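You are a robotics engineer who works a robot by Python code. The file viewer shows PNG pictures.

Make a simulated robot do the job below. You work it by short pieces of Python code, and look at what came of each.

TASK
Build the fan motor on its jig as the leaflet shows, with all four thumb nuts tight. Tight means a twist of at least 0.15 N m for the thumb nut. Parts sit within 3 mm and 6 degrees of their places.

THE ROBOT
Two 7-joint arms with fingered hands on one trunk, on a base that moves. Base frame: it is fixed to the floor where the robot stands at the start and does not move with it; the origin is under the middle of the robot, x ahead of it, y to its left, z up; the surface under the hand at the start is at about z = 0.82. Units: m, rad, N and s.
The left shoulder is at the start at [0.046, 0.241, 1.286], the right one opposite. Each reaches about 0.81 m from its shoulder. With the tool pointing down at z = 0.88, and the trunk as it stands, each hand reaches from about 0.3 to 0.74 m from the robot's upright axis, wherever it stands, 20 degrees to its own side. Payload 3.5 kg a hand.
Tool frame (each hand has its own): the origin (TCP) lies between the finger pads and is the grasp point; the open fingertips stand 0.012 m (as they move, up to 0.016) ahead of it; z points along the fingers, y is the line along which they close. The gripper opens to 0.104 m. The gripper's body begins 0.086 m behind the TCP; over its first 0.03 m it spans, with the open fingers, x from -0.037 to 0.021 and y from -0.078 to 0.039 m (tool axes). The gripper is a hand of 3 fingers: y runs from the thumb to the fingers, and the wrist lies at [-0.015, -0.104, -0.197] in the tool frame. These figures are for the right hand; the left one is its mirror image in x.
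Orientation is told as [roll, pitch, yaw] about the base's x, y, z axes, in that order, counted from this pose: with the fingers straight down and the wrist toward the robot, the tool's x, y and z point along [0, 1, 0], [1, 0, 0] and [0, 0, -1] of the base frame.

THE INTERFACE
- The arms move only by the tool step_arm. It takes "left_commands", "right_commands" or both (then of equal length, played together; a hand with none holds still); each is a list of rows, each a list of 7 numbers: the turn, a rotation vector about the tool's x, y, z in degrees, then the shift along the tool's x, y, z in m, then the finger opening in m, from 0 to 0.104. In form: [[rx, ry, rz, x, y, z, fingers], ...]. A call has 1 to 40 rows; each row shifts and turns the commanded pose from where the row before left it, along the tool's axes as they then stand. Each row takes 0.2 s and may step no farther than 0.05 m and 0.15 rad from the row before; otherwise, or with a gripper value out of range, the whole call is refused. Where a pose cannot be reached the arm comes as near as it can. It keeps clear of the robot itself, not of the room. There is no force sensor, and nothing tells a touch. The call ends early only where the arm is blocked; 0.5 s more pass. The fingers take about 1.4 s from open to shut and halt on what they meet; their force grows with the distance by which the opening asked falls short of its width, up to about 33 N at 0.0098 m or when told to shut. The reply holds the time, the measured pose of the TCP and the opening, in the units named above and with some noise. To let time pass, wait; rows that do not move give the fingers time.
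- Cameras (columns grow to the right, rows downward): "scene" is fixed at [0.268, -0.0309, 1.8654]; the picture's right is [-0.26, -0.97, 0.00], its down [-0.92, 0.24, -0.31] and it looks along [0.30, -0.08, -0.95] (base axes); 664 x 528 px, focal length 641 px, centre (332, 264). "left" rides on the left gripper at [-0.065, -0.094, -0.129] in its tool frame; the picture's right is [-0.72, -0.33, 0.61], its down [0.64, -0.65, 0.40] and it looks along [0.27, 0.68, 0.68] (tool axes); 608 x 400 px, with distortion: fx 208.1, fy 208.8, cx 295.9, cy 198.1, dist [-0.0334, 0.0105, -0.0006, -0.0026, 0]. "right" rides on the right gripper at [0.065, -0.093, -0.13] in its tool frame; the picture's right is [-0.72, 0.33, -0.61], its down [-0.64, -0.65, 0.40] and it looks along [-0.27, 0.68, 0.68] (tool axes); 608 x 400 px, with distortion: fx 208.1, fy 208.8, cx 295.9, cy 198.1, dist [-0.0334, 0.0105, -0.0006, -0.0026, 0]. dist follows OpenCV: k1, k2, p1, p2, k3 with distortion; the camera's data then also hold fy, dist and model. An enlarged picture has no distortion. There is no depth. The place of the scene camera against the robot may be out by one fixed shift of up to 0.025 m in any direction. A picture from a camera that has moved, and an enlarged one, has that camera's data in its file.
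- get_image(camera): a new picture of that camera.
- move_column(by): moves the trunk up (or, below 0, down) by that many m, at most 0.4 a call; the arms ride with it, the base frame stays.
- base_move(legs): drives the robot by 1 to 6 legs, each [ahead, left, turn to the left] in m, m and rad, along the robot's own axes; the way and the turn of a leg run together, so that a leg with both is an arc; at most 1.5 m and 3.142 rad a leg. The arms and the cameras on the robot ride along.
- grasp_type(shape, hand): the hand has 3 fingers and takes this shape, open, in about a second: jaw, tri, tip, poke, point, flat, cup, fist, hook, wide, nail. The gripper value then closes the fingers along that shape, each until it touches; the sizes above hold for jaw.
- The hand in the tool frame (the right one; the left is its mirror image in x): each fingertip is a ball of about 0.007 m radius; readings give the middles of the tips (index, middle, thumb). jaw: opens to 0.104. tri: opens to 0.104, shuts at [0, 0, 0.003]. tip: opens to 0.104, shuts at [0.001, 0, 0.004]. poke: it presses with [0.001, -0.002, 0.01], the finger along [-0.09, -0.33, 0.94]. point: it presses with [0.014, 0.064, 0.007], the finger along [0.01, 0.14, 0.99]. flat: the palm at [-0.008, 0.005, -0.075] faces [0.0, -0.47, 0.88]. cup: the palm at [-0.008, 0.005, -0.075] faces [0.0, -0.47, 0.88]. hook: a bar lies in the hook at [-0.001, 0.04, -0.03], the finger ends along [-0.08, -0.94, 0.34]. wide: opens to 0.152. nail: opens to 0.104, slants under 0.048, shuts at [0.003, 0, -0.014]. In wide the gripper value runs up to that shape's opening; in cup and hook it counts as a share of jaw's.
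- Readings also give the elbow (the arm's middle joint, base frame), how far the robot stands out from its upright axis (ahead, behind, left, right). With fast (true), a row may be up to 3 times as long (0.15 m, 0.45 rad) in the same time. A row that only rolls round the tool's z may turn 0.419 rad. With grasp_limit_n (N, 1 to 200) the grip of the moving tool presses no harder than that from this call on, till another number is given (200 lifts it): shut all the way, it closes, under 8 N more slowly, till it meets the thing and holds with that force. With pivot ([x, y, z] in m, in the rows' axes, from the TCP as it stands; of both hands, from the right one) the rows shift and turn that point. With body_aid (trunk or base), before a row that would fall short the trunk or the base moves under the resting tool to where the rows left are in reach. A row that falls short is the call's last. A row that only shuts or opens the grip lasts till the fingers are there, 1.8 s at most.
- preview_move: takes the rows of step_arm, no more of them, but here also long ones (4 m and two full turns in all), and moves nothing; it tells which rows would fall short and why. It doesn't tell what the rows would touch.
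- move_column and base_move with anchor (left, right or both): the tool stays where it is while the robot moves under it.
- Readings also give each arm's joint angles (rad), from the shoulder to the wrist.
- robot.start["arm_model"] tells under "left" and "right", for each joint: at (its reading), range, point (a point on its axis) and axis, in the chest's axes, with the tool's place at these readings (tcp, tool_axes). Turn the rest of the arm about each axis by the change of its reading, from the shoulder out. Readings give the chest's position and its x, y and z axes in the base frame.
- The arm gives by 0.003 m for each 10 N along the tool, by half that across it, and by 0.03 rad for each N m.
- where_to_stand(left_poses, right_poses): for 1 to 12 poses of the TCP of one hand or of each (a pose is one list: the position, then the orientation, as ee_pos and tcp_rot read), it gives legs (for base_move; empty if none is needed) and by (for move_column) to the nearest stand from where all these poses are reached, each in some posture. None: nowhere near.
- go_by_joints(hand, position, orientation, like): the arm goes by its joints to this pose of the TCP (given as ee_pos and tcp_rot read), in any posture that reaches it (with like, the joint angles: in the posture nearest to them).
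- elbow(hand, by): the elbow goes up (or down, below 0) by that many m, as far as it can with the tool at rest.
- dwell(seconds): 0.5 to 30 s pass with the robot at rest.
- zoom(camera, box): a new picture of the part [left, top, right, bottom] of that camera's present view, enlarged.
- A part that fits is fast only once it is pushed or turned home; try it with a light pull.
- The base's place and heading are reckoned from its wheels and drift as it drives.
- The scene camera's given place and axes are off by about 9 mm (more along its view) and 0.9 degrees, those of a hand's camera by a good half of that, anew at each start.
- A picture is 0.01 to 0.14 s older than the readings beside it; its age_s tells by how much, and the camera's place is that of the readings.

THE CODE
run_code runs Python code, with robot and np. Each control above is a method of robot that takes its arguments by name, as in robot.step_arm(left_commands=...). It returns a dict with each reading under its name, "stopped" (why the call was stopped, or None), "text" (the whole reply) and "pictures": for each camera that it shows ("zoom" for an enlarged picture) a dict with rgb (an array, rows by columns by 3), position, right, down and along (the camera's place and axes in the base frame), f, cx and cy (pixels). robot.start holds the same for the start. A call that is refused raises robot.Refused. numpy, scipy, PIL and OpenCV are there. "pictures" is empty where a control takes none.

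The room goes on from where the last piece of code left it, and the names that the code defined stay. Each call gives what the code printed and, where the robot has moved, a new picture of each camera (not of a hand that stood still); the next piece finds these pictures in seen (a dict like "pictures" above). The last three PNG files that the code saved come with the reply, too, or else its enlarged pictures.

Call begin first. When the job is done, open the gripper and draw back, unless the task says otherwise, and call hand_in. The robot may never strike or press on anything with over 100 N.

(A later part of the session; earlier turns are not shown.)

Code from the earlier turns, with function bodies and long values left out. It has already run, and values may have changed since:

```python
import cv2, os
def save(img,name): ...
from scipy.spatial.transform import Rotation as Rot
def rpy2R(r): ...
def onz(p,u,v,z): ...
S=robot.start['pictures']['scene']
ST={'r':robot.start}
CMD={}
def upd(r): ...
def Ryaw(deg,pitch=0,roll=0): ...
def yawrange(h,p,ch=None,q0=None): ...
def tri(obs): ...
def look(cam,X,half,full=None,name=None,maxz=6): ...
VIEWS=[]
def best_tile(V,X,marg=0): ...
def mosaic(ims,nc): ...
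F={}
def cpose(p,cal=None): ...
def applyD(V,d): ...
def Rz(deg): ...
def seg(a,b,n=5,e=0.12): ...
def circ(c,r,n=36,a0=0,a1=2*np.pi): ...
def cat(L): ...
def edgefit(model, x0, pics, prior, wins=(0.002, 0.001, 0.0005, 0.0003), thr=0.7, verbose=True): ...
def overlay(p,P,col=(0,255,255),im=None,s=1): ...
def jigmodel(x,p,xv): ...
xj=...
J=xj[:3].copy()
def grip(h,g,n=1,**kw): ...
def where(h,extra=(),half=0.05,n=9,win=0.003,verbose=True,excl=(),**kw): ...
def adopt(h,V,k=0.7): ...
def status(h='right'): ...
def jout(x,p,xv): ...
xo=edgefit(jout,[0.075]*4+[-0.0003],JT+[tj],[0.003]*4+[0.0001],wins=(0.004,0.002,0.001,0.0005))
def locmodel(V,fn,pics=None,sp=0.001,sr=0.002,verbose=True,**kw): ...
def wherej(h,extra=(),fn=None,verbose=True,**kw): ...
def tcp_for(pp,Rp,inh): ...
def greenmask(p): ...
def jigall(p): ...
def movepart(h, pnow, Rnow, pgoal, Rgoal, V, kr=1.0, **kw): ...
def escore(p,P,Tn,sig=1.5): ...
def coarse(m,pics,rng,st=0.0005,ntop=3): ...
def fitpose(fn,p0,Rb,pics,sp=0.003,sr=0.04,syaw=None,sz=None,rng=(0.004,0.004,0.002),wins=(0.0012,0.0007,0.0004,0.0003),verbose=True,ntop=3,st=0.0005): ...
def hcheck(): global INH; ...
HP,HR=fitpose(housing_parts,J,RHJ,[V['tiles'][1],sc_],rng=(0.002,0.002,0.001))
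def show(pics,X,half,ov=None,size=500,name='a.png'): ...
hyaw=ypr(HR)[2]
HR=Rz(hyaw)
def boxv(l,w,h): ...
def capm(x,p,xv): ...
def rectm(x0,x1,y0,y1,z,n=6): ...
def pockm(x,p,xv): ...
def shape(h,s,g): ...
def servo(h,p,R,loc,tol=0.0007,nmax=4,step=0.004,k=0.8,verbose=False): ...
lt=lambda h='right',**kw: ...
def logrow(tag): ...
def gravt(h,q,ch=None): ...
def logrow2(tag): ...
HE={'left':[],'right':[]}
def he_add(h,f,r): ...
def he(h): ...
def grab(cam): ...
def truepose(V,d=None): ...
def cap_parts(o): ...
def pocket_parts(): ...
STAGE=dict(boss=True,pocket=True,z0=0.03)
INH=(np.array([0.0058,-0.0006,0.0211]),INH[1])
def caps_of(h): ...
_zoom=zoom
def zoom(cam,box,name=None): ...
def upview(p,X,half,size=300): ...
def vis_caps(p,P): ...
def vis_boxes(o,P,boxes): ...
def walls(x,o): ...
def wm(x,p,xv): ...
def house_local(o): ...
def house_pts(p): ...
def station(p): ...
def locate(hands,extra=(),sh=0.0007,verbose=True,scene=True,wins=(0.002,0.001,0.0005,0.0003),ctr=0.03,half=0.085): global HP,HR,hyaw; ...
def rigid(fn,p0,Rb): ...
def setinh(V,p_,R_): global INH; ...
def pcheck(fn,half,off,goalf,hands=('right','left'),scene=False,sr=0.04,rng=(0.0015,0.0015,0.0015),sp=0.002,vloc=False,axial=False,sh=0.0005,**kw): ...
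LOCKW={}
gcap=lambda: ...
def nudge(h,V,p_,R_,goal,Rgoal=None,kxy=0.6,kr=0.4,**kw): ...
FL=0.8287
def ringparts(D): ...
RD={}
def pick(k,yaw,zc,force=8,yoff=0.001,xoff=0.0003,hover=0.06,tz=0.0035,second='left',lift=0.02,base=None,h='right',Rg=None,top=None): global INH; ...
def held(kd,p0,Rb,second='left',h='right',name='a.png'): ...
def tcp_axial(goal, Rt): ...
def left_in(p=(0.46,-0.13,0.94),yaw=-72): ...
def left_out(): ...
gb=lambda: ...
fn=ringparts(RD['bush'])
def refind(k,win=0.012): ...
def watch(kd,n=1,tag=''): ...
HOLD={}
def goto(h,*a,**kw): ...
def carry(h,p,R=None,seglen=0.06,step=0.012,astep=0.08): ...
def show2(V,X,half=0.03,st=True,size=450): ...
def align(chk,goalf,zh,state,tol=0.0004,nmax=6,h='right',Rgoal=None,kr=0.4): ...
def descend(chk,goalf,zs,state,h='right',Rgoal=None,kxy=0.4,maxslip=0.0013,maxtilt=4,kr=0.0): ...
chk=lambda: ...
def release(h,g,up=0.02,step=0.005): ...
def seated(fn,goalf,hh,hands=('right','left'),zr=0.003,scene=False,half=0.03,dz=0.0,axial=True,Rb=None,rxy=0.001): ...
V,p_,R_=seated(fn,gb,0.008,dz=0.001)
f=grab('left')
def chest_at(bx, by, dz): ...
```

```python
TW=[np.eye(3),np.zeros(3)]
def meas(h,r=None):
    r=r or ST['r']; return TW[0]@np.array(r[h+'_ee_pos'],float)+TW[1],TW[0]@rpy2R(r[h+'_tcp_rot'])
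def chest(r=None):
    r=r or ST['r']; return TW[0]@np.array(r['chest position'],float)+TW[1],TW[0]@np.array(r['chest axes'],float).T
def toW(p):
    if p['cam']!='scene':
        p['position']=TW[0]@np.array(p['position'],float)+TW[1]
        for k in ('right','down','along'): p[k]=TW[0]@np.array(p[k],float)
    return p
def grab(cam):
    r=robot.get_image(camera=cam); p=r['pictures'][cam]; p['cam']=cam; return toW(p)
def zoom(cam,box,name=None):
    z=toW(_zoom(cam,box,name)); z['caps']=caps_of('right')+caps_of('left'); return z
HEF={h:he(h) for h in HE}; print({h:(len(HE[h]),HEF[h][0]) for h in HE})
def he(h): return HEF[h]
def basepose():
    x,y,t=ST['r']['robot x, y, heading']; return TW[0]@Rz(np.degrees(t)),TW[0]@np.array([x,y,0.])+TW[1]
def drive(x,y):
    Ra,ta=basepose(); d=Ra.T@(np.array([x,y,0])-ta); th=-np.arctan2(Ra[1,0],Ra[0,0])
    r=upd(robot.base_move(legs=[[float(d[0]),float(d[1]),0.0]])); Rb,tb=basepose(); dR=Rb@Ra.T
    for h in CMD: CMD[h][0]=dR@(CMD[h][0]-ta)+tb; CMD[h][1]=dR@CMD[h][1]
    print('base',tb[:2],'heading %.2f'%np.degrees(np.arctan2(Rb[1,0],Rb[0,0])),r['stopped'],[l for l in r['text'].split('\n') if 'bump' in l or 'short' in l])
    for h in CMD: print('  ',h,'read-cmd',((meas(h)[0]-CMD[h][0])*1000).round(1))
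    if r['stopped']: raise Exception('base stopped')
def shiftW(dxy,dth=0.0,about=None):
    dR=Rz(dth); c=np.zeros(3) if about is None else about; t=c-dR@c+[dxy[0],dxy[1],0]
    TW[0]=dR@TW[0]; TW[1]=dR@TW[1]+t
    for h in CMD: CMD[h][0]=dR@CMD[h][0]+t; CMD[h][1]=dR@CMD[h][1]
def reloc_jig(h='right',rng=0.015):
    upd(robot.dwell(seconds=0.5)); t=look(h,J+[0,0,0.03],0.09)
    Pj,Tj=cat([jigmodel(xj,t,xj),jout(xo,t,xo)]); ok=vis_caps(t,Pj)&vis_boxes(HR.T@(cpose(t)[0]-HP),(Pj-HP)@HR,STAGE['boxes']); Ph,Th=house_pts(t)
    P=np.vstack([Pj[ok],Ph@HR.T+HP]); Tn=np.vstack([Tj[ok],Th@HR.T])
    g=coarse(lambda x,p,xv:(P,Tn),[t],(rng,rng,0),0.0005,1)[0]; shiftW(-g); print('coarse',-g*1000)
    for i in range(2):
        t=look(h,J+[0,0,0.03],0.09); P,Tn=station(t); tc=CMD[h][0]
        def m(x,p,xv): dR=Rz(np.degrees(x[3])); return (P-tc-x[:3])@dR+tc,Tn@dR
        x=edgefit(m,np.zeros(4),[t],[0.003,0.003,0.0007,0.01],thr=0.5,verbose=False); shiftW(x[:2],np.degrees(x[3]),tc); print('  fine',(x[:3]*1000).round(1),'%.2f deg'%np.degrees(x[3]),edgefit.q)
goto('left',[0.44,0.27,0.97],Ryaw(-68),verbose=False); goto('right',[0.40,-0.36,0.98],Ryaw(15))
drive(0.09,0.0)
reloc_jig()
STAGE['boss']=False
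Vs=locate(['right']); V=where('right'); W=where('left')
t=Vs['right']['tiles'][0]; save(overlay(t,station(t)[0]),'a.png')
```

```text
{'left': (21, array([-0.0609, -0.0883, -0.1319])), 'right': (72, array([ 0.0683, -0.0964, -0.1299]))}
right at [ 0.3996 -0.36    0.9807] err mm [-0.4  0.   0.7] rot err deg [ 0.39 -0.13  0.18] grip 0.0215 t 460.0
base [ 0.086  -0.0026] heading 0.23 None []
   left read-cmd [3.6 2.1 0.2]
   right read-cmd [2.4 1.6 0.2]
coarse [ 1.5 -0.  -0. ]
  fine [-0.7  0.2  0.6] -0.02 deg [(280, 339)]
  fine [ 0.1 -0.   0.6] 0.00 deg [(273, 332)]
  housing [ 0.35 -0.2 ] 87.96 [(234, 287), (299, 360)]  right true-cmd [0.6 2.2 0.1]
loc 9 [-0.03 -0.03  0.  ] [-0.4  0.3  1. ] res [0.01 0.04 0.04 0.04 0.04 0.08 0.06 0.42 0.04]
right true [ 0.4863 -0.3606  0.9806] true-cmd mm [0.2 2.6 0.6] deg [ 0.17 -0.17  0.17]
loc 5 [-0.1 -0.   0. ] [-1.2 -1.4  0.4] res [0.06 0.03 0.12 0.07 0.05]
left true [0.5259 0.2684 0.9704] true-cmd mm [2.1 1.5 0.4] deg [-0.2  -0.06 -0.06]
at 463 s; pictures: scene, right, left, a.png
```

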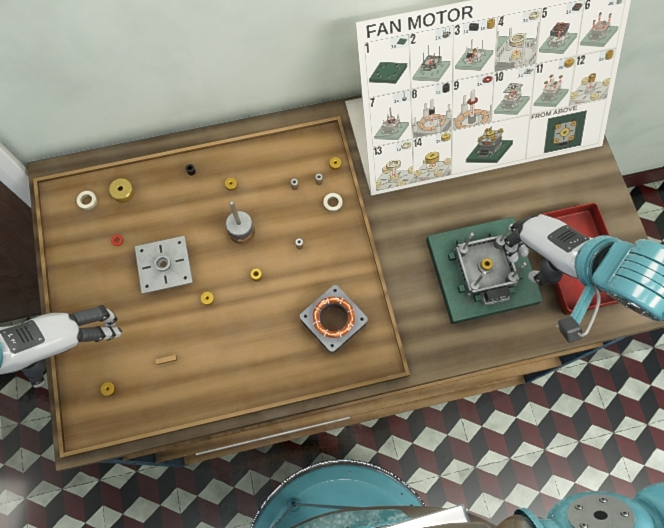

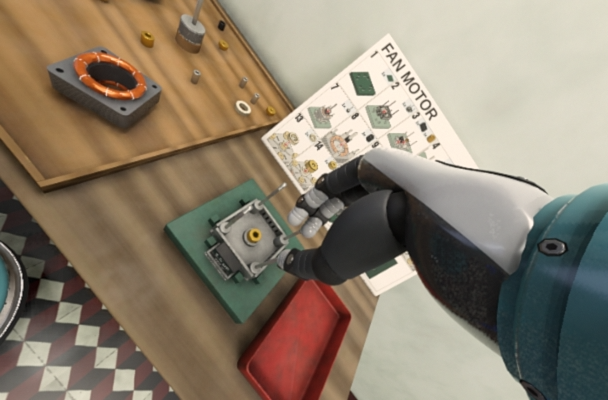

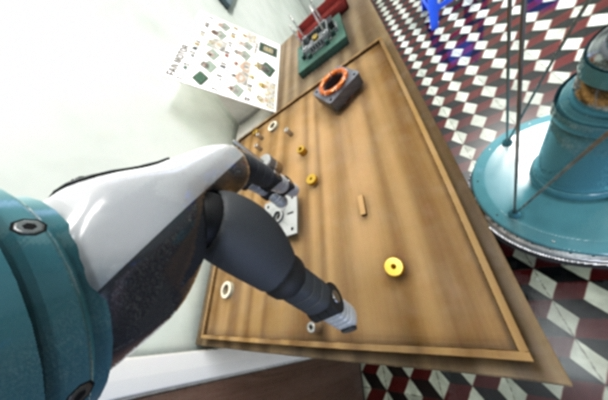

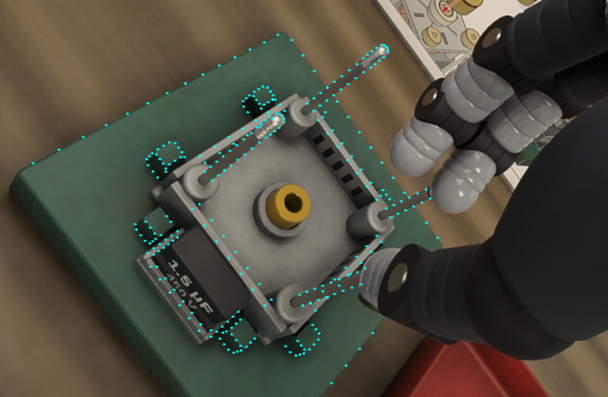

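```python
fr=grab('right'); fs=grab('scene')
print('leaflet TL',tri([(fr,388,34),(fs,357,21)]),'BL',tri([(fr,261,137),(fs,372,194)]),'rim corner',tri([(fr,42,188),(fs,409,374)]))
adopt('right',V)
grip('right',0.044,3)
goto('right',[0.56,-0.2,0.98],Ryaw(-10),verbose=False)
V,p_,R_=pick('felt1',-30,0.0069,force=6,yoff=0.0008,lift=0.008,second='scene',top=0.93)
```

```text
leaflet TL (array([ 0.8623, -0.215 ,  1.083 ]), [1.22, 1.22]) BL (array([ 0.7094, -0.2091,  0.8269]), [1.66, 1.66]) rim corner (array([ 0.3994, -0.1802,  0.8321]), [0.53, 0.53])
  servo err [-1.3  0.4  1.3] rot 0.28
  servo err [-0.3  0.2  0.4] rot 0.28
  servo err [-0.2  0.7  1.2] rot 0.33
  servo err [0.1 0.2 1.1] rot 0.32
  servo err [0.5 0.3 1. ] rot 0.34
grip 0.0312 [[0.0085, 0.0207, 0.0044], [-0.0078, 0.0197, 0.0032], [0.0001, -0.0269, 0.0027]]
score 1.59 [(45, 52), (0, 3)]
held [-3.1  3.4 -1.5] tilt [ 1.8 -0.7] in hand [ 2.3 -3.9 10.2] grip 0.02
at 478 s; pictures: scene, right, a.png
```

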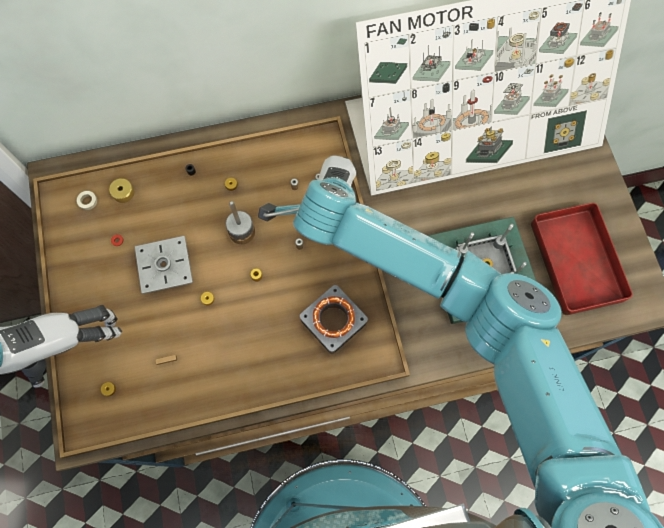

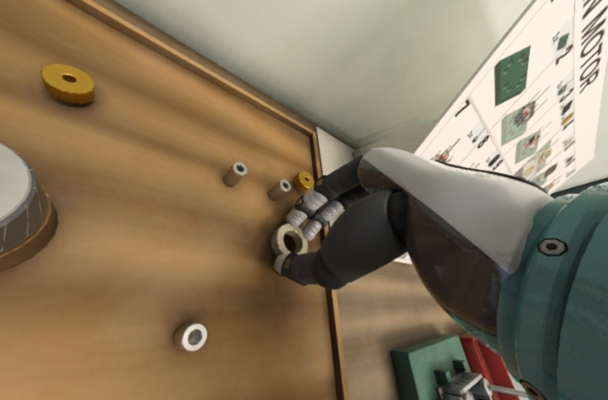

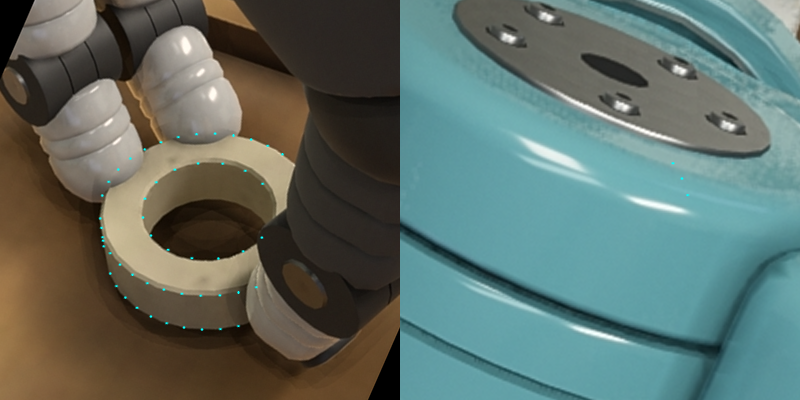

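```python
status()
goto('left',[0.60,0.19,0.96],Ryaw(-62))
V,p_,R_=held('felt',p_,R_,'left'); status()
```

```text
chest [0.1304, -0.0017, 1.2062] q [1.096, 0.25, -1.105, 1.23, 0.291, -1.48, 1.37] grip 0.02 [[0.0095, 0.0163, 0.0043], [-0.0092, 0.0148, 0.0035], [-0.0005, -0.0236, 0.0029]] []
left at [0.6025 0.1899 0.9612] err mm [ 2.5 -0.1  1.2] rot err deg [-0.06  0.23 -0.18] grip 0.1037 t 479.5
score 2.85 [(45, 51), (40, 47)]
held [ 0.2 -0.3 -0.7] tilt [ 2.3 -0.3] in hand [ 1.9 -3.4 10.9] grip 0.0202
chest [0.1304, -0.0017, 1.2063] q [1.096, 0.25, -1.105, 1.23, 0.291, -1.48, 1.37] grip 0.0202 [[0.0095, 0.0163, 0.0043], [-0.0092, 0.0148, 0.0035], [-0.0005, -0.0236, 0.0029]] []
at 480 s; pictures: scene, left, a.png
```

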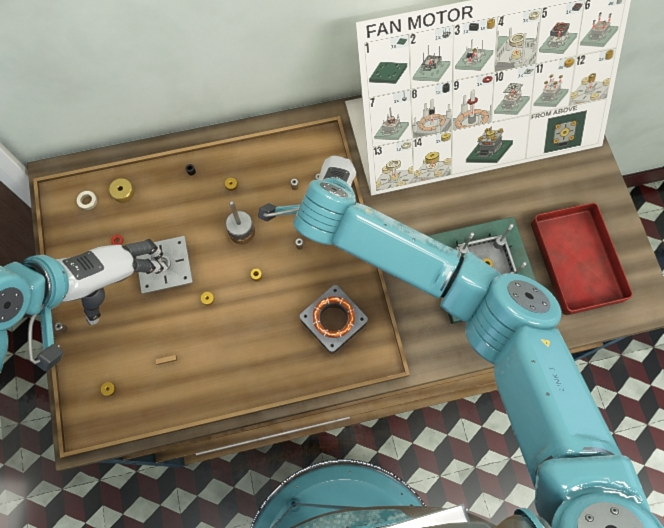

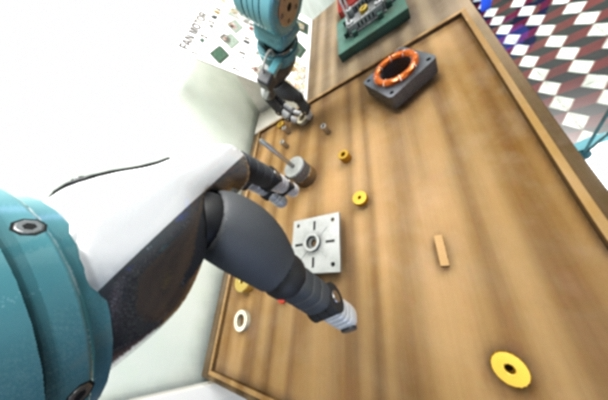

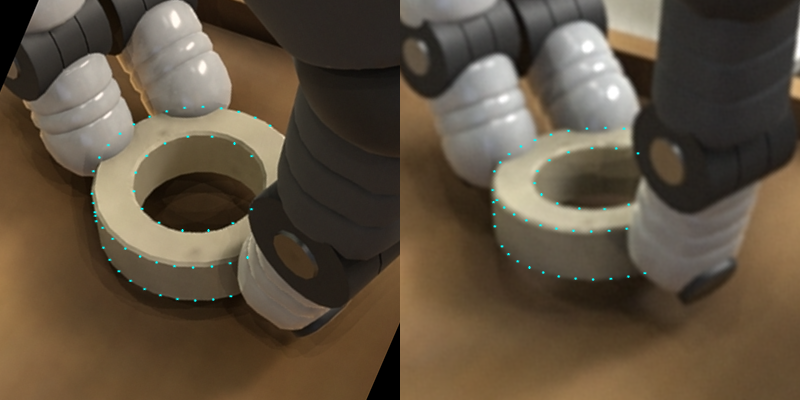

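```python
HOLD['right']=0.014
for d in [(0,0,0.003),(0,0,-0.003),(0,0,0.003)]:
    goto('right',CMD['right'][0]+d,verbose=False); upd(robot.dwell(seconds=1.5))
watch('felt')
def to_jig(goal,yaw,via=True,zlow=0.895,zhi=None):
    c=CMD['right'][0]; zhi=zhi or goal[2]
    carry('right',[c[0],c[1],max(c[2],zlow)],step=0.008,seglen=0.03)
    pt,Rt=tcp_axial(goal,Ryaw(yaw)); Rm=Rot.from_rotvec(0.6*Rot.from_matrix(Rt@CMD['right'][1].T).as_rotvec()).as_matrix()@CMD['right'][1]
    carry('right',[0.60,-0.22,max(zlow,CMD['right'][0][2])],Rm); carry('right',[0.58,-0.23,pt[2]],Rt); carry('right',pt,Rt)
gf=lambda: HP+[0,0,0.011]
if INH[0][2]<0.0122:
    to_jig(gf()+[0,0,0.105],hyaw-90)
    left_in((0.47,-0.13,0.94))
    fn=ringparts(RD['felt'])
    STAGE['more']=lambda o:[(P+[0,0,0.0049],Tn) for P,Tn in ringparts(RD['bush'])(o-[0,0,0.0049])[:3]]
    pt,Rt=tcp_axial(gf()+[0,0,0.05],Ryaw(hyaw-90)); carry('right',pt,Rt,step=0.008)
    chk=lambda rng=(0.001,0.001,0.001): pcheck(fn,0.035,[0,0,0.002],gf,axial=True,rng=rng)
    V,p_,R_=chk((0.002,0.002,0.002))
    nudge('right',V,p_,R_,gf()+[0,0,0.02],kxy=0.8,kr=0.8,step=0.006); st=chk()
    show2(st[0],gf()+[0,0,0.016],0.035)
```

```text
t 487.7 in hand [ 1.7 -2.9 11.4] tilt [ 2.2 -0.2] z 8.4 sc 2.89 0.0202 [[0.0095, 0.0163, 0.0043], [-0.0092, 0.0148, 0.0035], [-0.0005, -0.0236, 0.0029]]
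Traceback (most recent call last):
  File "code70", line 13, in <module>
    to_jig(gf()+[0,0,0.105],hyaw-90)
    ~~~~~~^^^^^^^^^^^^^^^^^^^^^^^^^^
  File "code70", line 10, in to_jig
    carry('right',[0.60,-0.22,max(zlow,CMD['right'][0][2])],Rm); carry('right',[0.58,-0.23,pt[2]],Rt); carry('right',pt,Rt)
    ~~~~~^^^^^^^^^^^^^^^^^^^^^^^^^^^^^^^^^^^^^^^^^^^^^^^^^^^^^^
  File "code62", line 12, in carry
    for i in range(1,n+1): r=goto(h,p0+(p-p0)*i/n,Rot.from_rotvec(rv*i/n).as_matrix()@Ra,step=step,astep=astep,verbose=False)
                             ~~~~^^^^^^^^^^^^^^^^^^^^^^^^^^^^^^^^^^^^^^^^^^^^^^^^^^^^^^^^^^^^^^^^^^^^^^^^^^^^^^^^^^^^^^^^^^^^
  File "code62", line 7, in goto
    if r[k+'_grip_width']<w: raise Exception('part lost? width %.4f at %s'%(r[k+'_grip_width'],r[k+'_ee_pos']))
                             ^^^^^^^^^^^^^^^^^^^^^^^^^^^^^^^^^^^^^^^^^^^^^^^^^^^^^^^^^^^^^^^^^^^^^^^^^^^^^^^^^^
Exception: part lost? width 0.0002 at [0.601, -0.2209, 0.8926]
at 494 s; pictures: scene, right, 2352_zoom.png, 2353_zoom.png, 2354_zoom.png
```

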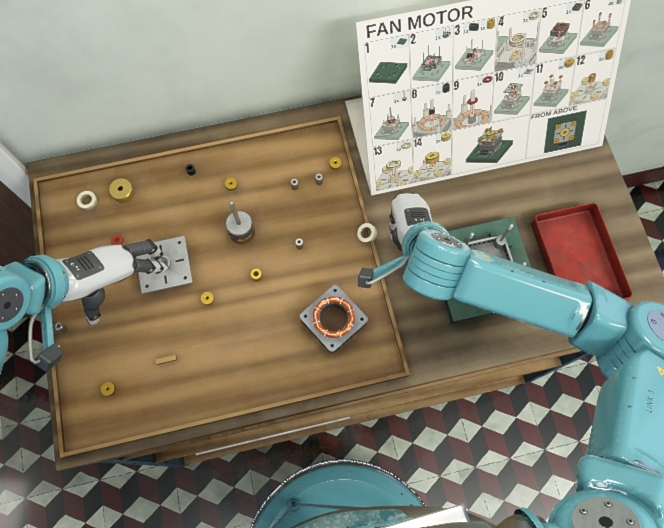

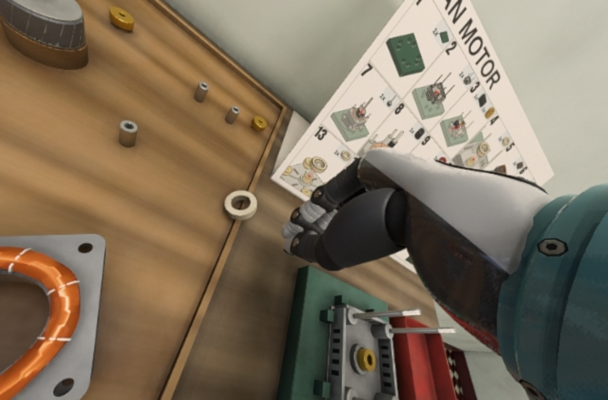

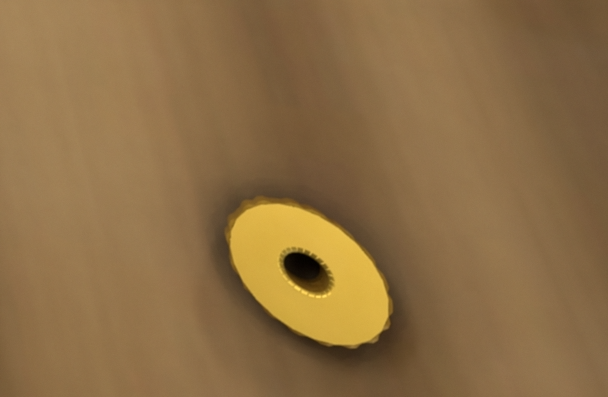

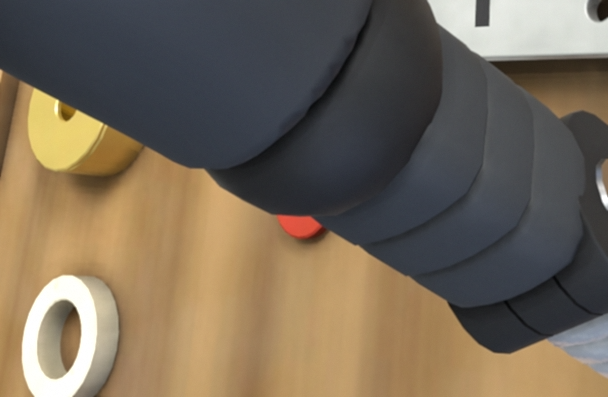

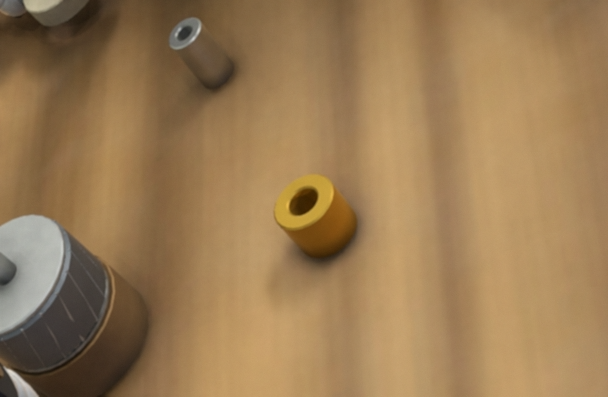

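```python
HOLD.clear()
fr=grab('right'); fs=grab('scene'); X,e=tri([(fr,240,205),(fs,367,232)]); print(X,e)
V=where('right',[X],half=0.035); W=where('left',[X],half=0.035); pics=[V['tiles'][0],W['tiles'][0],look('scene',X,0.035)]
fn=ringparts(RD['felt']); best=None
for tl in (-20,-10,0,10,20):
    Rb=Rot.from_euler('x',tl,degrees=True).as_matrix()
    p_,R_=fitpose(fn,X-Rb@[0,0,0.007],Rb,pics,sr=0.15,syaw=1e-4,rng=(0.004,0.004,0.004),verbose=False,st=0.0008)
    if best is None or fitpose.s>best[0]: best=(fitpose.s,p_,R_,fitpose.ov)
print(best[0],best[1],np.degrees(best[2][:2,2]))
show(pics,X,0.035,best[3],size=400);
```

```text
[ 0.6429 -0.1809  0.8358] [0.69, 0.69]
loc 5 [0.02 0.01 0.07] [-2.  -0.3  0.3] res [0.03 0.02 0.01 0.14 0.06]
right true [ 0.5998 -0.2204  0.8923] true-cmd mm [-0.2 -0.4 -2.7] deg [-0.13 -0.24 -0.31]
loc 6 [-0.01 -0.06  0.09] [-0.4 -0.2  0. ] res [0.08 0.02 0.21 0.09 0.03 0.04]
left true [0.6005 0.19   0.9609] true-cmd mm [ 0.5 -0.   0.9] deg [-0.27  0.24 -0.15]
3.6980606180071014 [ 0.6391 -0.1825  0.8365] [ 1.3843 28.0198]
at 495 s; pictures: scene, a.png
```

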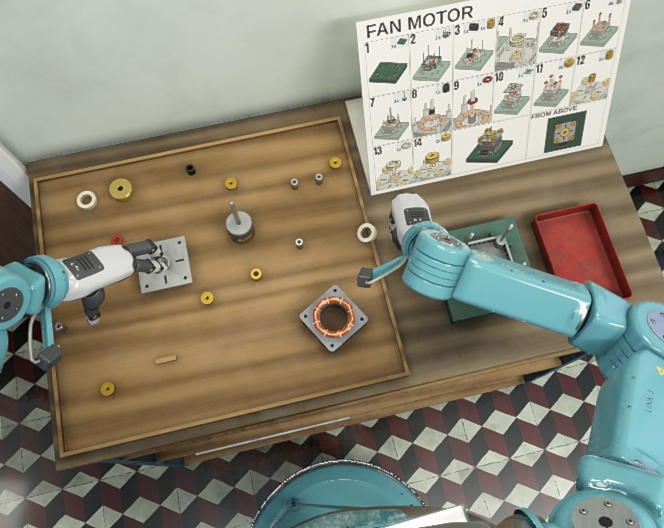

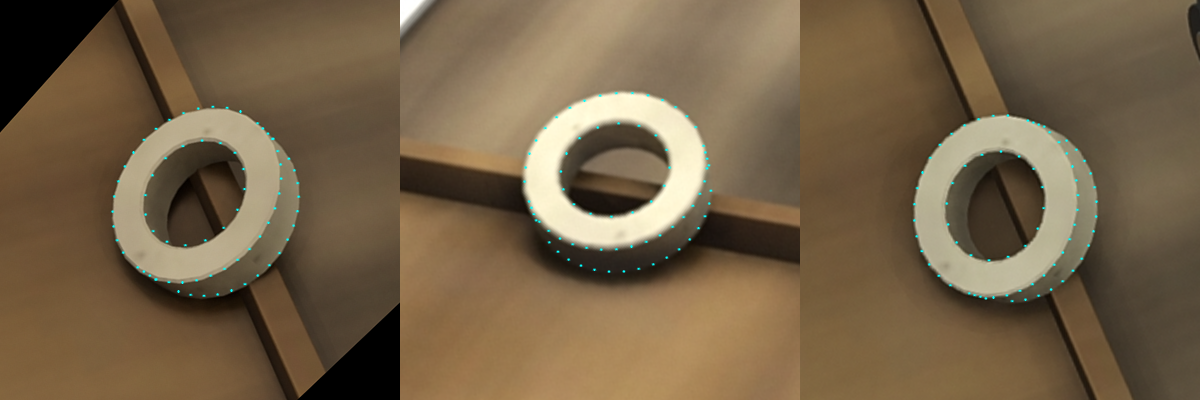

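```python
_,pF,RF,_=best
def rimm(x,p,xv):
    L=[]
    for a,b in ((0.607,0.617),(0.66,0.672)):
        for dy in (0,-x[3]): L.append(seg([a,x[0]+x[1]*(a-0.64)+dy,x[2]],[b,x[0]+x[1]*(b-0.64)+dy,x[2]],5,0))
        L.append(seg([a,x[0]+x[1]*(a-0.64),FL],[b,x[0]+x[1]*(b-0.64),FL],5,0))
    return cat(L)
xr=edgefit(rimm,[-0.1825,-0.02,0.8365,0.0045],pics,[0.003,0.05,0.003,0.002],wins=(0.003,0.002,0.001,0.0005),thr=0.4); print(xr)
ax=RF[:,2]; dn=np.array([0,0,-1.])+ax*ax[2]; dn/=np.linalg.norm(dn); al=np.cross(dn,ax); al*=np.sign(al[0])
def clr(c):
    y=c[1]-(xr[0]+xr[1]*(c[0]-0.64)); dy=max(y,-xr[3]-y,0); dz=max(c[2]-xr[2],0)
    return min(np.hypot(dy,dz),c[2]-FL if y>0 else 1)-0.007
for hh in (0.0045,0.0052):
  for ph in (-35,-28,-22,-16,16,22,28,35):
    d=al*np.cos(np.radians(ph))+dn*np.sin(np.radians(ph)); print(hh,ph,[round(1000*min(clr(pF+ax*hh+s*d*rr) for rr in (0.022,0.024,0.027)),1) for s in (1,-1)])
show(pics,X,0.04,lambda u:rimm(xr,u,xr)[0],size=400);
```

```text
fit pts [(25, 30), (28, 30), (29, 30)] med mm 0.042
[-0.1823 -0.0314  0.8366  0.0058]
0.0045 -35 [np.float64(3.6), np.float64(-2.9)]
0.0045 -28 [np.float64(2.0), np.float64(-1.5)]
0.0045 -22 [np.float64(0.9), np.float64(-0.2)]
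0.0045 -16 [np.float64(-0.2), np.float64(0.7)]
0.0045 16 [np.float64(-0.1), np.float64(-0.2)]
0.0045 22 [np.float64(-0.2), np.float64(0.9)]
0.0045 28 [np.float64(-1.5), np.float64(1.9)]
0.0045 35 [np.float64(-2.9), np.float64(3.4)]
0.0052 -35 [np.float64(4.1), np.float64(-2.3)]
0.0052 -28 [np.float64(2.6), np.float64(-0.9)]
0.0052 -22 [np.float64(1.5), np.float64(0.4)]
0.0052 -16 [np.float64(0.4), np.float64(1.1)]
0.0052 16 [np.float64(0.4), np.float64(0.4)]
0.0052 22 [np.float64(0.4), np.float64(1.5)]
0.0052 28 [np.float64(-0.9), np.float64(2.5)]
0.0052 35 [np.float64(-2.3), np.float64(3.9)]
at 495 s; pictures: a.png
```

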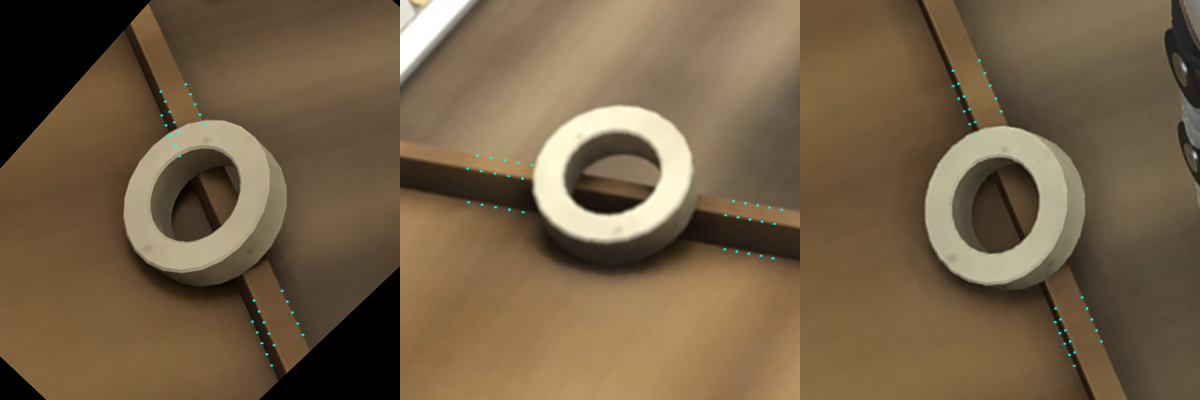

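```python
goto('right',[0.60,-0.20,0.93],verbose=False)
shape('right','tip',0.041)
ty=al*np.cos(np.radians(20))+dn*np.sin(np.radians(20)); tz=-ax; Rg=np.c_[np.cross(ty,tz),ty,tz]
Pg=pF+ax*0.005-Rg@[0.0005,0,0.0036]
goto('right',Pg+ax*0.06,Rg); goto('right',Pg+ax*0.03,Rg,step=0.01,verbose=False)
V=servo('right',Pg+ax*0.018,Rg,lt(),tol=0.0007)
V=servo('right',Pg+ax*0.004,Rg,lt(),tol=0.0006,nmax=3); status()
W=where('left',[X],half=0.035,verbose=False); V=where('right',[X],half=0.035,verbose=False)
p_,R_=fitpose(fn,pF,RF,[V['tiles'][0],W['tiles'][0]],syaw=1e-4,rng=(0.001,)*3); print((p_-pF)*1000)
show([V['tiles'][0],W['tiles'][0]],X+[0,0,0.008],0.04,fitpose.ov,size=450);
```

```text
tip 0.042 [[-0.0002, 0.0279, 0.0034], [-0.0092, -0.0038, -0.047], [-0.001, -0.0287, 0.0034]]
right at [ 0.6409 -0.1506  0.8942] err mm [ 0.  -1.2 -2.3] rot err deg [-0.07 -0.27 -0.28] grip 0.042 t 502.1
  servo err [-0.4 -0.1 -2. ] rot 0.37
  servo err [ 0.6 -0.3 -0.9] rot 0.37
  servo err [0.3 0.  0.4] rot 0.35
  servo err [ 0.4  0.8 -0.4] rot 0.32
  servo err [ 0.9 -0.5 -1.1] rot 0.29
  servo err [-0.8  0.7  0.8] rot 0.30
chest [0.1314, -0.001, 1.2062] q [1.148, 0.464, -1.335, 1.599, 0.442, -1.511, 0.651] grip 0.042 [[-0.0002, 0.0279, 0.0034], [-0.0092, -0.0038, -0.047], [-0.001, -0.0287, 0.0034]] []
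score 3.32 [(52, 58), (67, 72)]
[-0.1098  0.2085 -0.0982]
at 511 s; pictures: scene, right, a.png
```

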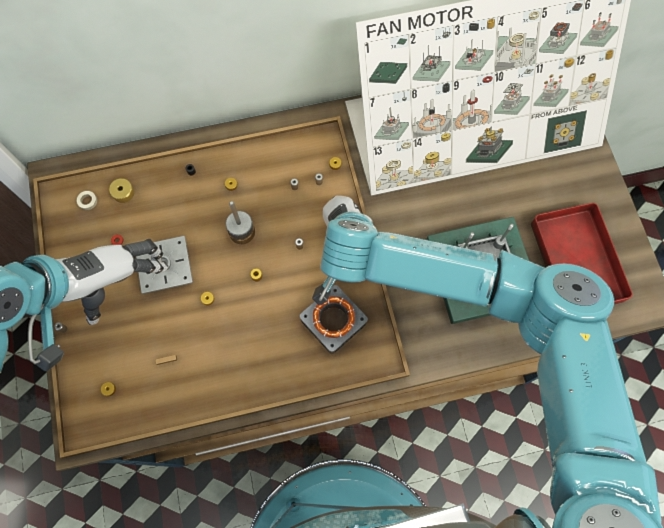

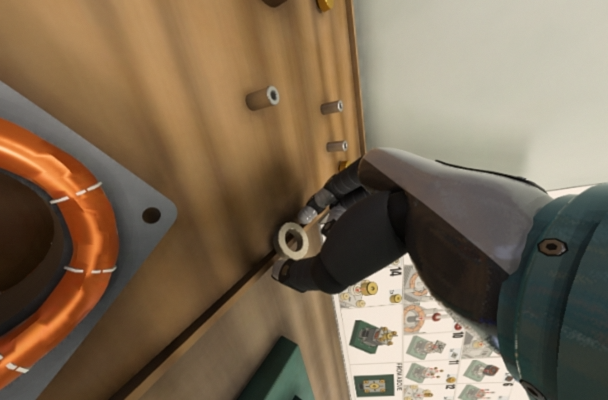

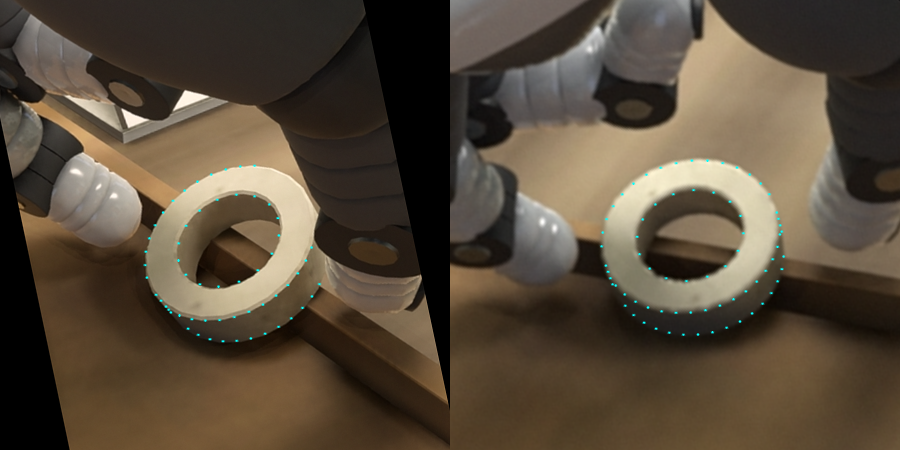

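```python
def watch(kd,tag='',second='left',h='right'):
    pc,Rc=CMD[h][0],CMD[h][1]; p0=pc+Rc@INH[0]; c=p0+[0,0,RD[kd][0]/2]
    V=where(h,[c],half=0.035,verbose=False); pics=[V['tiles'][0]]
    if second: pics.append(where(second,[c],half=0.035,verbose=False)['tiles'][0])
    pc,Rc=V['true']
    p_,R_=fitpose(ringparts(RD[kd]),pc+Rc@INH[0],Rc@INH[1],pics,sr=0.08,syaw=1e-4,rng=(0.002,0.002,0.002),verbose=False); setinh(V,p_,R_)
    print(tag,'t',ST['r']['clock'],'in hand',(INH[0]*1000).round(1),'tilt',np.degrees(R_[:2,2]).round(1),'z',round((p_[2]-FL)*1000,1),'sc %.2f'%fitpose.s,ST['r'][h+'_grip_width'],ST['r'][h+'_fingertips'])
    show(pics,c,0.03,fitpose.ov,size=400); V['pics']=pics; return V,p_,R_
V=servo('right',Pg,Rg,lt(),tol=0.0006,nmax=2,k=0.5); setinh(V,pF,RF)
grip('right',0.0,2,grasp_limit_n=5); HOLD['right']=0.018
goto('right',Pg+ax*0.008,step=0.004,verbose=False)
watch('felt')
pt,Rt=tcp_axial(np.array([0.639,-0.14,FL+0.012]),Ryaw(10)); 
goto('right',CMD['right'][0]+[0,0.025,0.003],step=0.008,verbose=False); goto('right',pt,Rt,step=0.008,astep=0.08,verbose=False)
watch('felt'); upd(robot.dwell(seconds=5)); watch('felt');
```

```text
servo err [-1.1  0.6  1.3] rot 0.25
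  servo err [-0.3 -0.7  1.2] rot 0.40
 t 516.3 in hand [ 1.9 -0.9  9.1] tilt [ 2.5 28.3] z 15.1 sc 2.84 0.0232 [[-0.0001, 0.0202, 0.0049], [-0.0089, -0.0042, -0.0539], [0.0006, -0.0224, 0.003]]
 t 520.3 in hand [ 2.4 -1.5  8.3] tilt [1.7 0.9] z 13.8 sc 2.92 0.0232 [[-0.0001, 0.0202, 0.0049], [-0.0089, -0.0042, -0.0539], [0.0006, -0.0224, 0.003]]
 t 526.4 in hand [ 2.4 -1.4  8.5] tilt [1.3 0.5] z 13.6 sc 2.90 0.0232 [[-0.0001, 0.0202, 0.0049], [-0.0089, -0.0042, -0.0539], [0.0006, -0.0224, 0.003]]
at 526 s; pictures: scene, right, a.png
```

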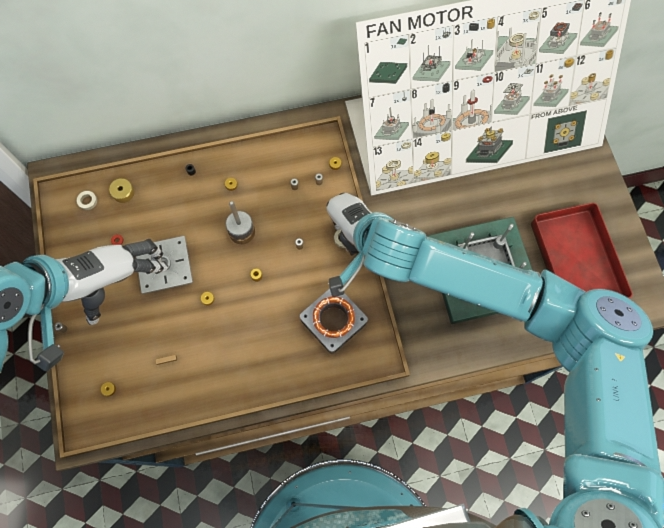

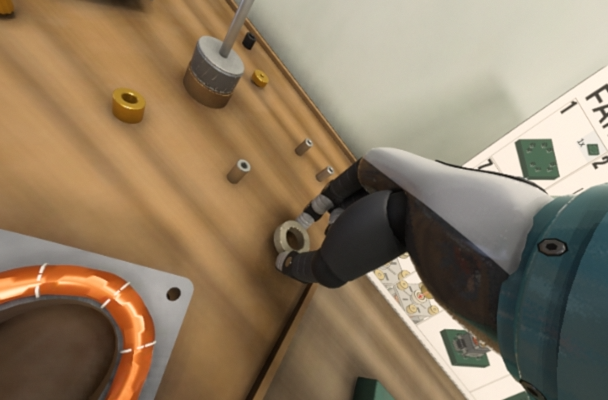

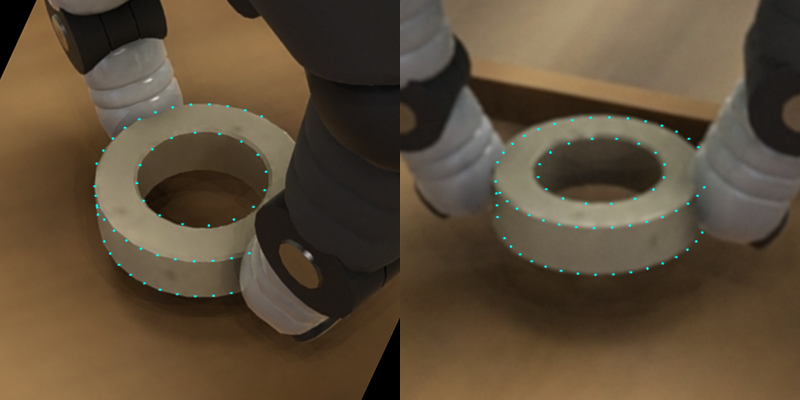

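```python
def to_jig(goal,yaw,zlow=0.885):
    c=CMD['right'][0]
    carry('right',[c[0],c[1],max(c[2],zlow)],step=0.008,seglen=0.03)
    pt,Rt=tcp_axial(goal,Ryaw(yaw))
    carry('right',[0.60,-0.225,max(zlow,CMD['right'][0][2])],Rt); carry('right',[0.58,-0.235,pt[2]],Rt); carry('right',pt,Rt)
to_jig(gf()+[0,0,0.100],hyaw-90)
left_in((0.47,-0.13,0.94))
STAGE['more']=lambda o:[(P+[0,0,0.0049],Tn) for P,Tn in ringparts(RD['bush'])(o-[0,0,0.0049])[:3]]
pt,Rt=tcp_axial(gf()+[0,0,0.04],Ryaw(hyaw-90)); carry('right',pt,Rt,step=0.008)
chk=lambda rng=(0.001,0.001,0.001): pcheck(fn,0.035,[0,0,0.002],gf,axial=True,rng=rng)
V,p_,R_=chk((0.002,0.002,0.002))
nudge('right',V,p_,R_,gf()+[0,0,0.018],kxy=0.8,kr=0.8,step=0.006); st=chk()
st=align(chk,gf,0.0122,st)
show2(st[0],gf()+[0,0,0.014],0.035)
```

```text
part-goal [ 1.65 -1.86 39.99] tilt [-1.1  0.8]  slip [-1.3  0.9  1.2] sc 2.87 H [ 0.3 -0. ] 88.1 t-c [ 0.7 -0.4  1.2]
  part-goal [ 0.18  0.21 18.5 ] tilt [-0.2 -0.1]  slip [ 0.6 -0.4 -0.7] sc 2.93 H [ 0.3 -0.2] 87.9 t-c [ 0.9 -0.6  1. ]
  part-goal [ 0.22  0.33 11.54] tilt [-0.2  0.1]  slip [-0.1  0.1  0.2] sc 3.08 H [ 0.3 -0.1] 88.0 t-c [ 0.9 -0.2  0.6]
at 546 s; pictures: scene, right, left, a.png
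```

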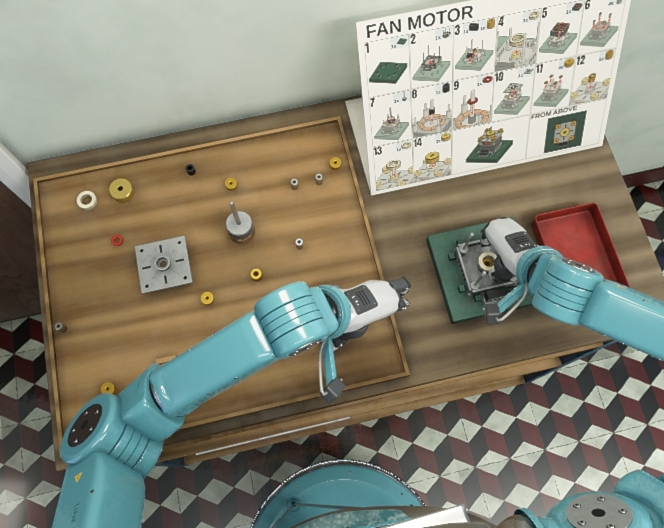

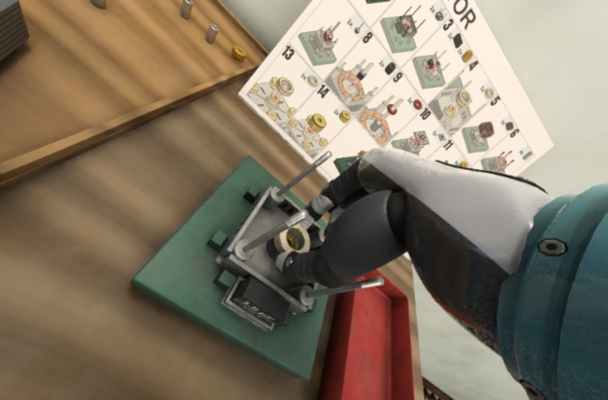

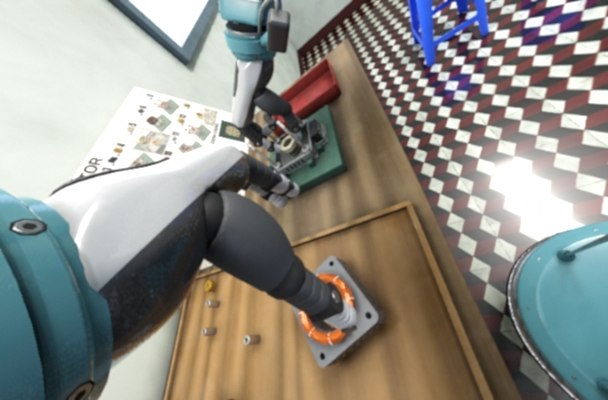

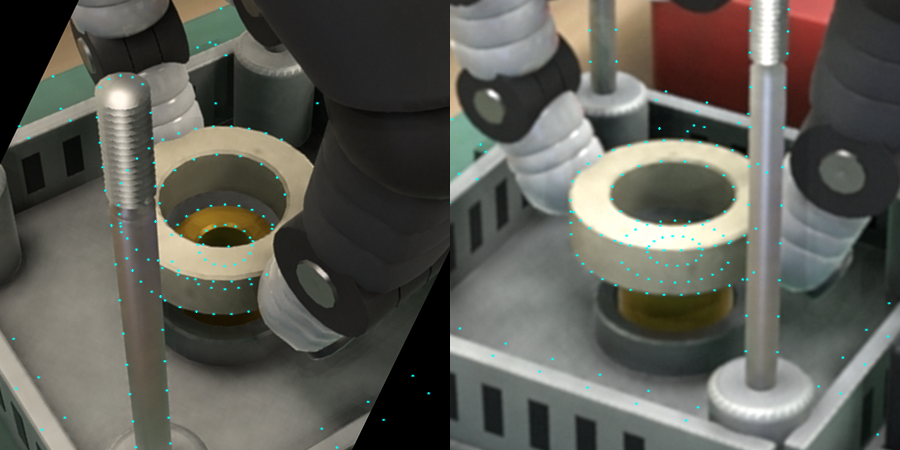

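```python
STAGE['more']=None
st,ok=descend(chk,gf,[0.0102,0.0088,0.0072,0.0052,0.0035],st)
if ok:
    release('right',0.038,0.025)
    st=seated(fn,gf,0.004,dz=0.001)
show2(st[0],gf()+[0,0,0.008],0.035,st=False)
```

```text
part-goal [ 0.71 -2.07  9.56] tilt [-0.4  0.3]  slip [-0.4  0.7  0.9] sc 3.17 H [ 0.2 -0.1] 87.9 t-c [ 0.7 -2.1  0.8]
  part-goal [-0.12  0.98  9.09] tilt [-0.3  0.1]  slip [ 0.5 -0.8 -1. ] sc 3.00 H [ 0.3 -0.1] 88.0 t-c [ 1.  -0.4  0.1]
  part-goal [0.01 1.13 7.86] tilt [-0.1 -0.5]  slip [0.2 0.1 0.3] sc 3.06 H [ 0.3 -0.2] 87.9 t-c [ 1.  -0.1  1. ]
  part-goal [0.68 0.25 5.74] tilt [-0.2 -0.6]  slip [ 0.3 -0.  -0.4] sc 3.24 H [ 0.3 -0.2] 87.9 t-c [ 1.7 -0.8  1.1]
  part-goal [0.23 0.24 2.16] tilt [ 0.1 -0.5]  slip [-0.1 -0.   0.1] sc 3.00 H [ 0.4 -0.2] 87.9 t-c [ 1.6 -0.7 -0.1]
seated [ 0.22 -0.09  1.16] tilt [0.2 0.6] sc 3.05 H [ 0.3 -0.1] 87.9
at 556 s; pictures: scene, right, a.png
```

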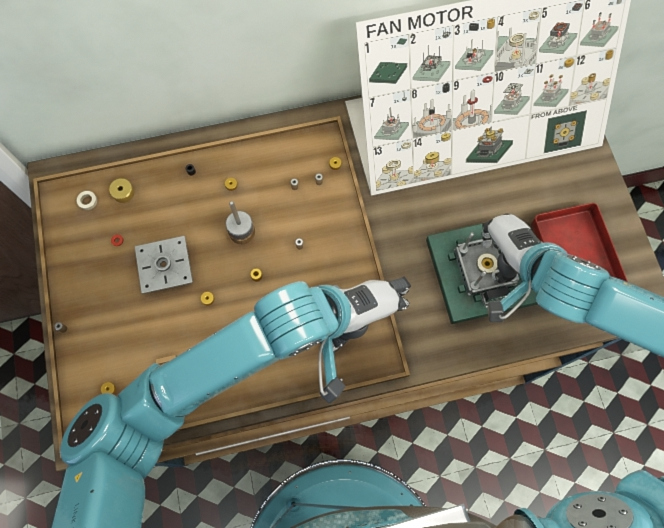

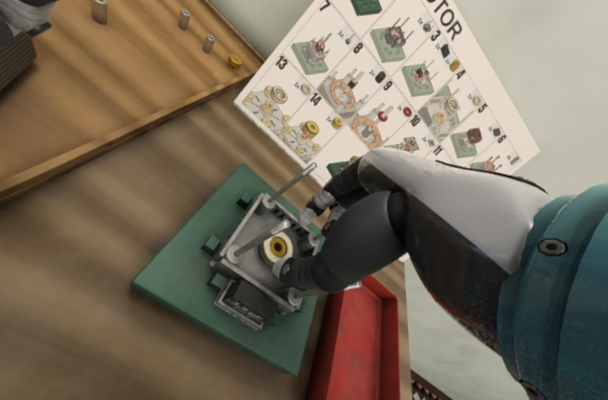

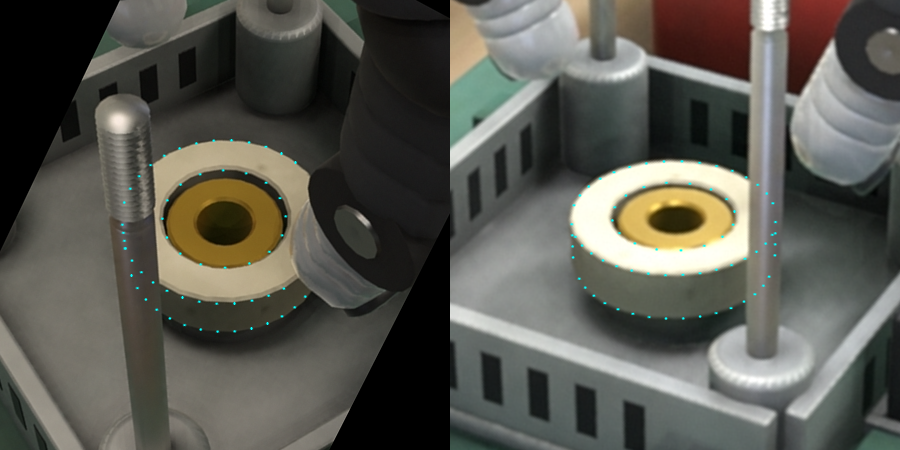

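```python
goto('right',[CMD['right'][0][0],CMD['right'][0][1],0.975],step=0.012,verbose=False)
left_out()
goto('right',[0.50,-0.2,0.97],Ryaw(20),verbose=False)
shape('right','jaw',0.098)
STAGE['boxes'].append(([-0.013,-0.013,0],[0.013,0.013,0.02]))
def locate(hands,extra=(),sh=0.0007,verbose=True,scene=True,wins=(0.0012,0.0008,0.0005,0.0003),ctr=0.03,half=0.085):
    global HP,HR,hyaw
    upd(robot.dwell(seconds=0.5)); Vs={}; pics=[]; own=[]
    for h in hands:
        f=grab(h); V=dict(cam=h,full=f,r=ST['r'],tiles=[look(h,J+[0,0,ctr],half,f)]+[look(h,X,hf,f) for X,hf in extra]); Vs[h]=V
        pics.append(V['tiles'][0]); own.append(hands.index(h))
    if scene:
        f=grab('scene'); Vs['scene']=dict(cam='scene',full=f,tiles=[look('scene',J+[0,0,ctr],0.07,f)]+[look('scene',X,hf,f) for X,hf in extra]); pics.append(Vs['scene']['tiles'][0]); own.append(-1)
    cache={id(p):(jigall(p),house_pts(p),k) for p,k in zip(pics,own)}; tcs=[meas(h)[0] for h in hands]
    x0=np.zeros(3+6*len(hands))
    for k,h in enumerate(hands):
        p=pics[k]; P,Tn=station(p); g=coarse(lambda x,p,xv:(P,Tn),[p],(0.0042,0.0042,0),0.0003,1)[0]
        o=cpose(p)[0]; a=J+[0,0,ctr]-o; a/=np.linalg.norm(a); x0[6+6*k:9+6*k]=-(g-a*(g@a))
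    def m(x,p,xv):
        (Pj,Tj),(Ph,Th),k=cache[id(p)]; R=Rz(hyaw+np.degrees(x[2])); P=np.vstack([Pj,Ph@R.T+HP+[x[0],x[1],0]]); Tn=np.vstack([Tj,Th@R.T])
        if k<0: return P,Tn
        d=x[3+6*k:9+6*k]; dR=Rot.from_rotvec(d[:3]).as_matrix(); return (P-tcs[k]-d[3:])@dR+tcs[k],Tn@dR
    x=edgefit(m,x0,pics,[sh,sh,sh/0.04]+([0.001]*3+[0.001]*3)*len(hands),thr=0.5,verbose=False,wins=wins)
    HP=HP+[x[0],x[1],0]; hyaw+=np.degrees(x[2]); HR=Rz(hyaw); s=''
    for k,h in enumerate(hands):
        V=Vs[h]; applyD(V,x[3+6*k:9+6*k]); V['true']=truepose(V); pt,Rt=V['true']
        V['err']=(pt-CMD[h][0],Rot.from_matrix(Rt@CMD[h][1].T).as_rotvec()); s+=' %s true-cmd %s'%(h,(V['err'][0]*1000).round(1))
    if verbose: print('  housing',((HP-J)[:2]*1000).round(2),round(hyaw,2),edgefit.q,s)
    return Vs
def vis_cyl(o,P,r,z0,z1):
    ok=np.ones(len(P),bool)
    for z in np.linspace(z0,z1,5):
        s=(z-P[:,2])/(o[2]-P[:,2]); Q=P+s[:,None]*(o-P); ok&=~((s>0)&(np.hypot(Q[:,0],Q[:,1])<r))
    return ok
SDm=[0.040,0.024,0.0028]
def stator_parts(o,D=None,ov=None):
    # origin: centre of the top face
    w,t,rh=D if D is not None else SDm; L=[]
    for k in range(4):
        R=Rz(90*k); L.append(seg(R@[w,-0.032,0],R@[w,0.032,0],10,0)); L.append(circ(R@[0.03093,0.03093,0],rh,12))
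        if (R.T@o)[0]>0.055: L.append(seg(R@[w,-0.032,-t],R@[w,0.032,-t],8,0))
    P,Tn=cat(L); ok=vis_cyl(o,P,0.034,0.001,0.008)|(P[:,2]<-0.01)
    return [(P[ok],Tn[ok])] if ov is None else (P,Tn,ok)
S0=np.mean([F['sh%d'%i] for i in range(4)],0); e=F['sh0']-F['sh3']+F['sh1']-F['sh2']; syaw=np.degrees(np.arctan2(e[1],e[0])); RS=Rz(syaw); print(S0,syaw)
def sm(x,p,xv):
    o=RS.T@(cpose(p)[0]-S0); P,Tn,_=stator_parts(o,x,1); ok=stator_parts(o,xv,1)[2]; return P[ok]@RS.T+S0,Tn[ok]@RS.T
ts=[best_tile(VIEWS[i],S0) for i in (0,1,2,3,5,13,15,18)]; ts=[t for t in ts if t is not None]
x=edgefit(sm,SDm,ts,[0.002,0.002,0.0005],wins=(0.002,0.001,0.0005,0.0003)); print(x); SDm=list(x)
save(mosaic([overlay(u,sm(x,u,x)[0]) for u in [upview(t,S0-[0,0,0.01],0.06,400) for t in ts[:6]]],3),'a.png')
```

```text
jaw 0.0961 [[0.0064, 0.0545, 0.0045], [-0.0109, 0.0564, 0.0025], [-0.0003, -0.0575, 0.0016]]
[ 0.5098 -0.0883  0.8626] 27.00475428569924
fit pts [(84, 92), (94, 104), (98, 98), (95, 96), (82, 100), (80, 82), (88, 88), (88, 88)] med mm 0.093
[0.039  0.024  0.0028]
at 568 s; pictures: scene, right, left, a.png
```

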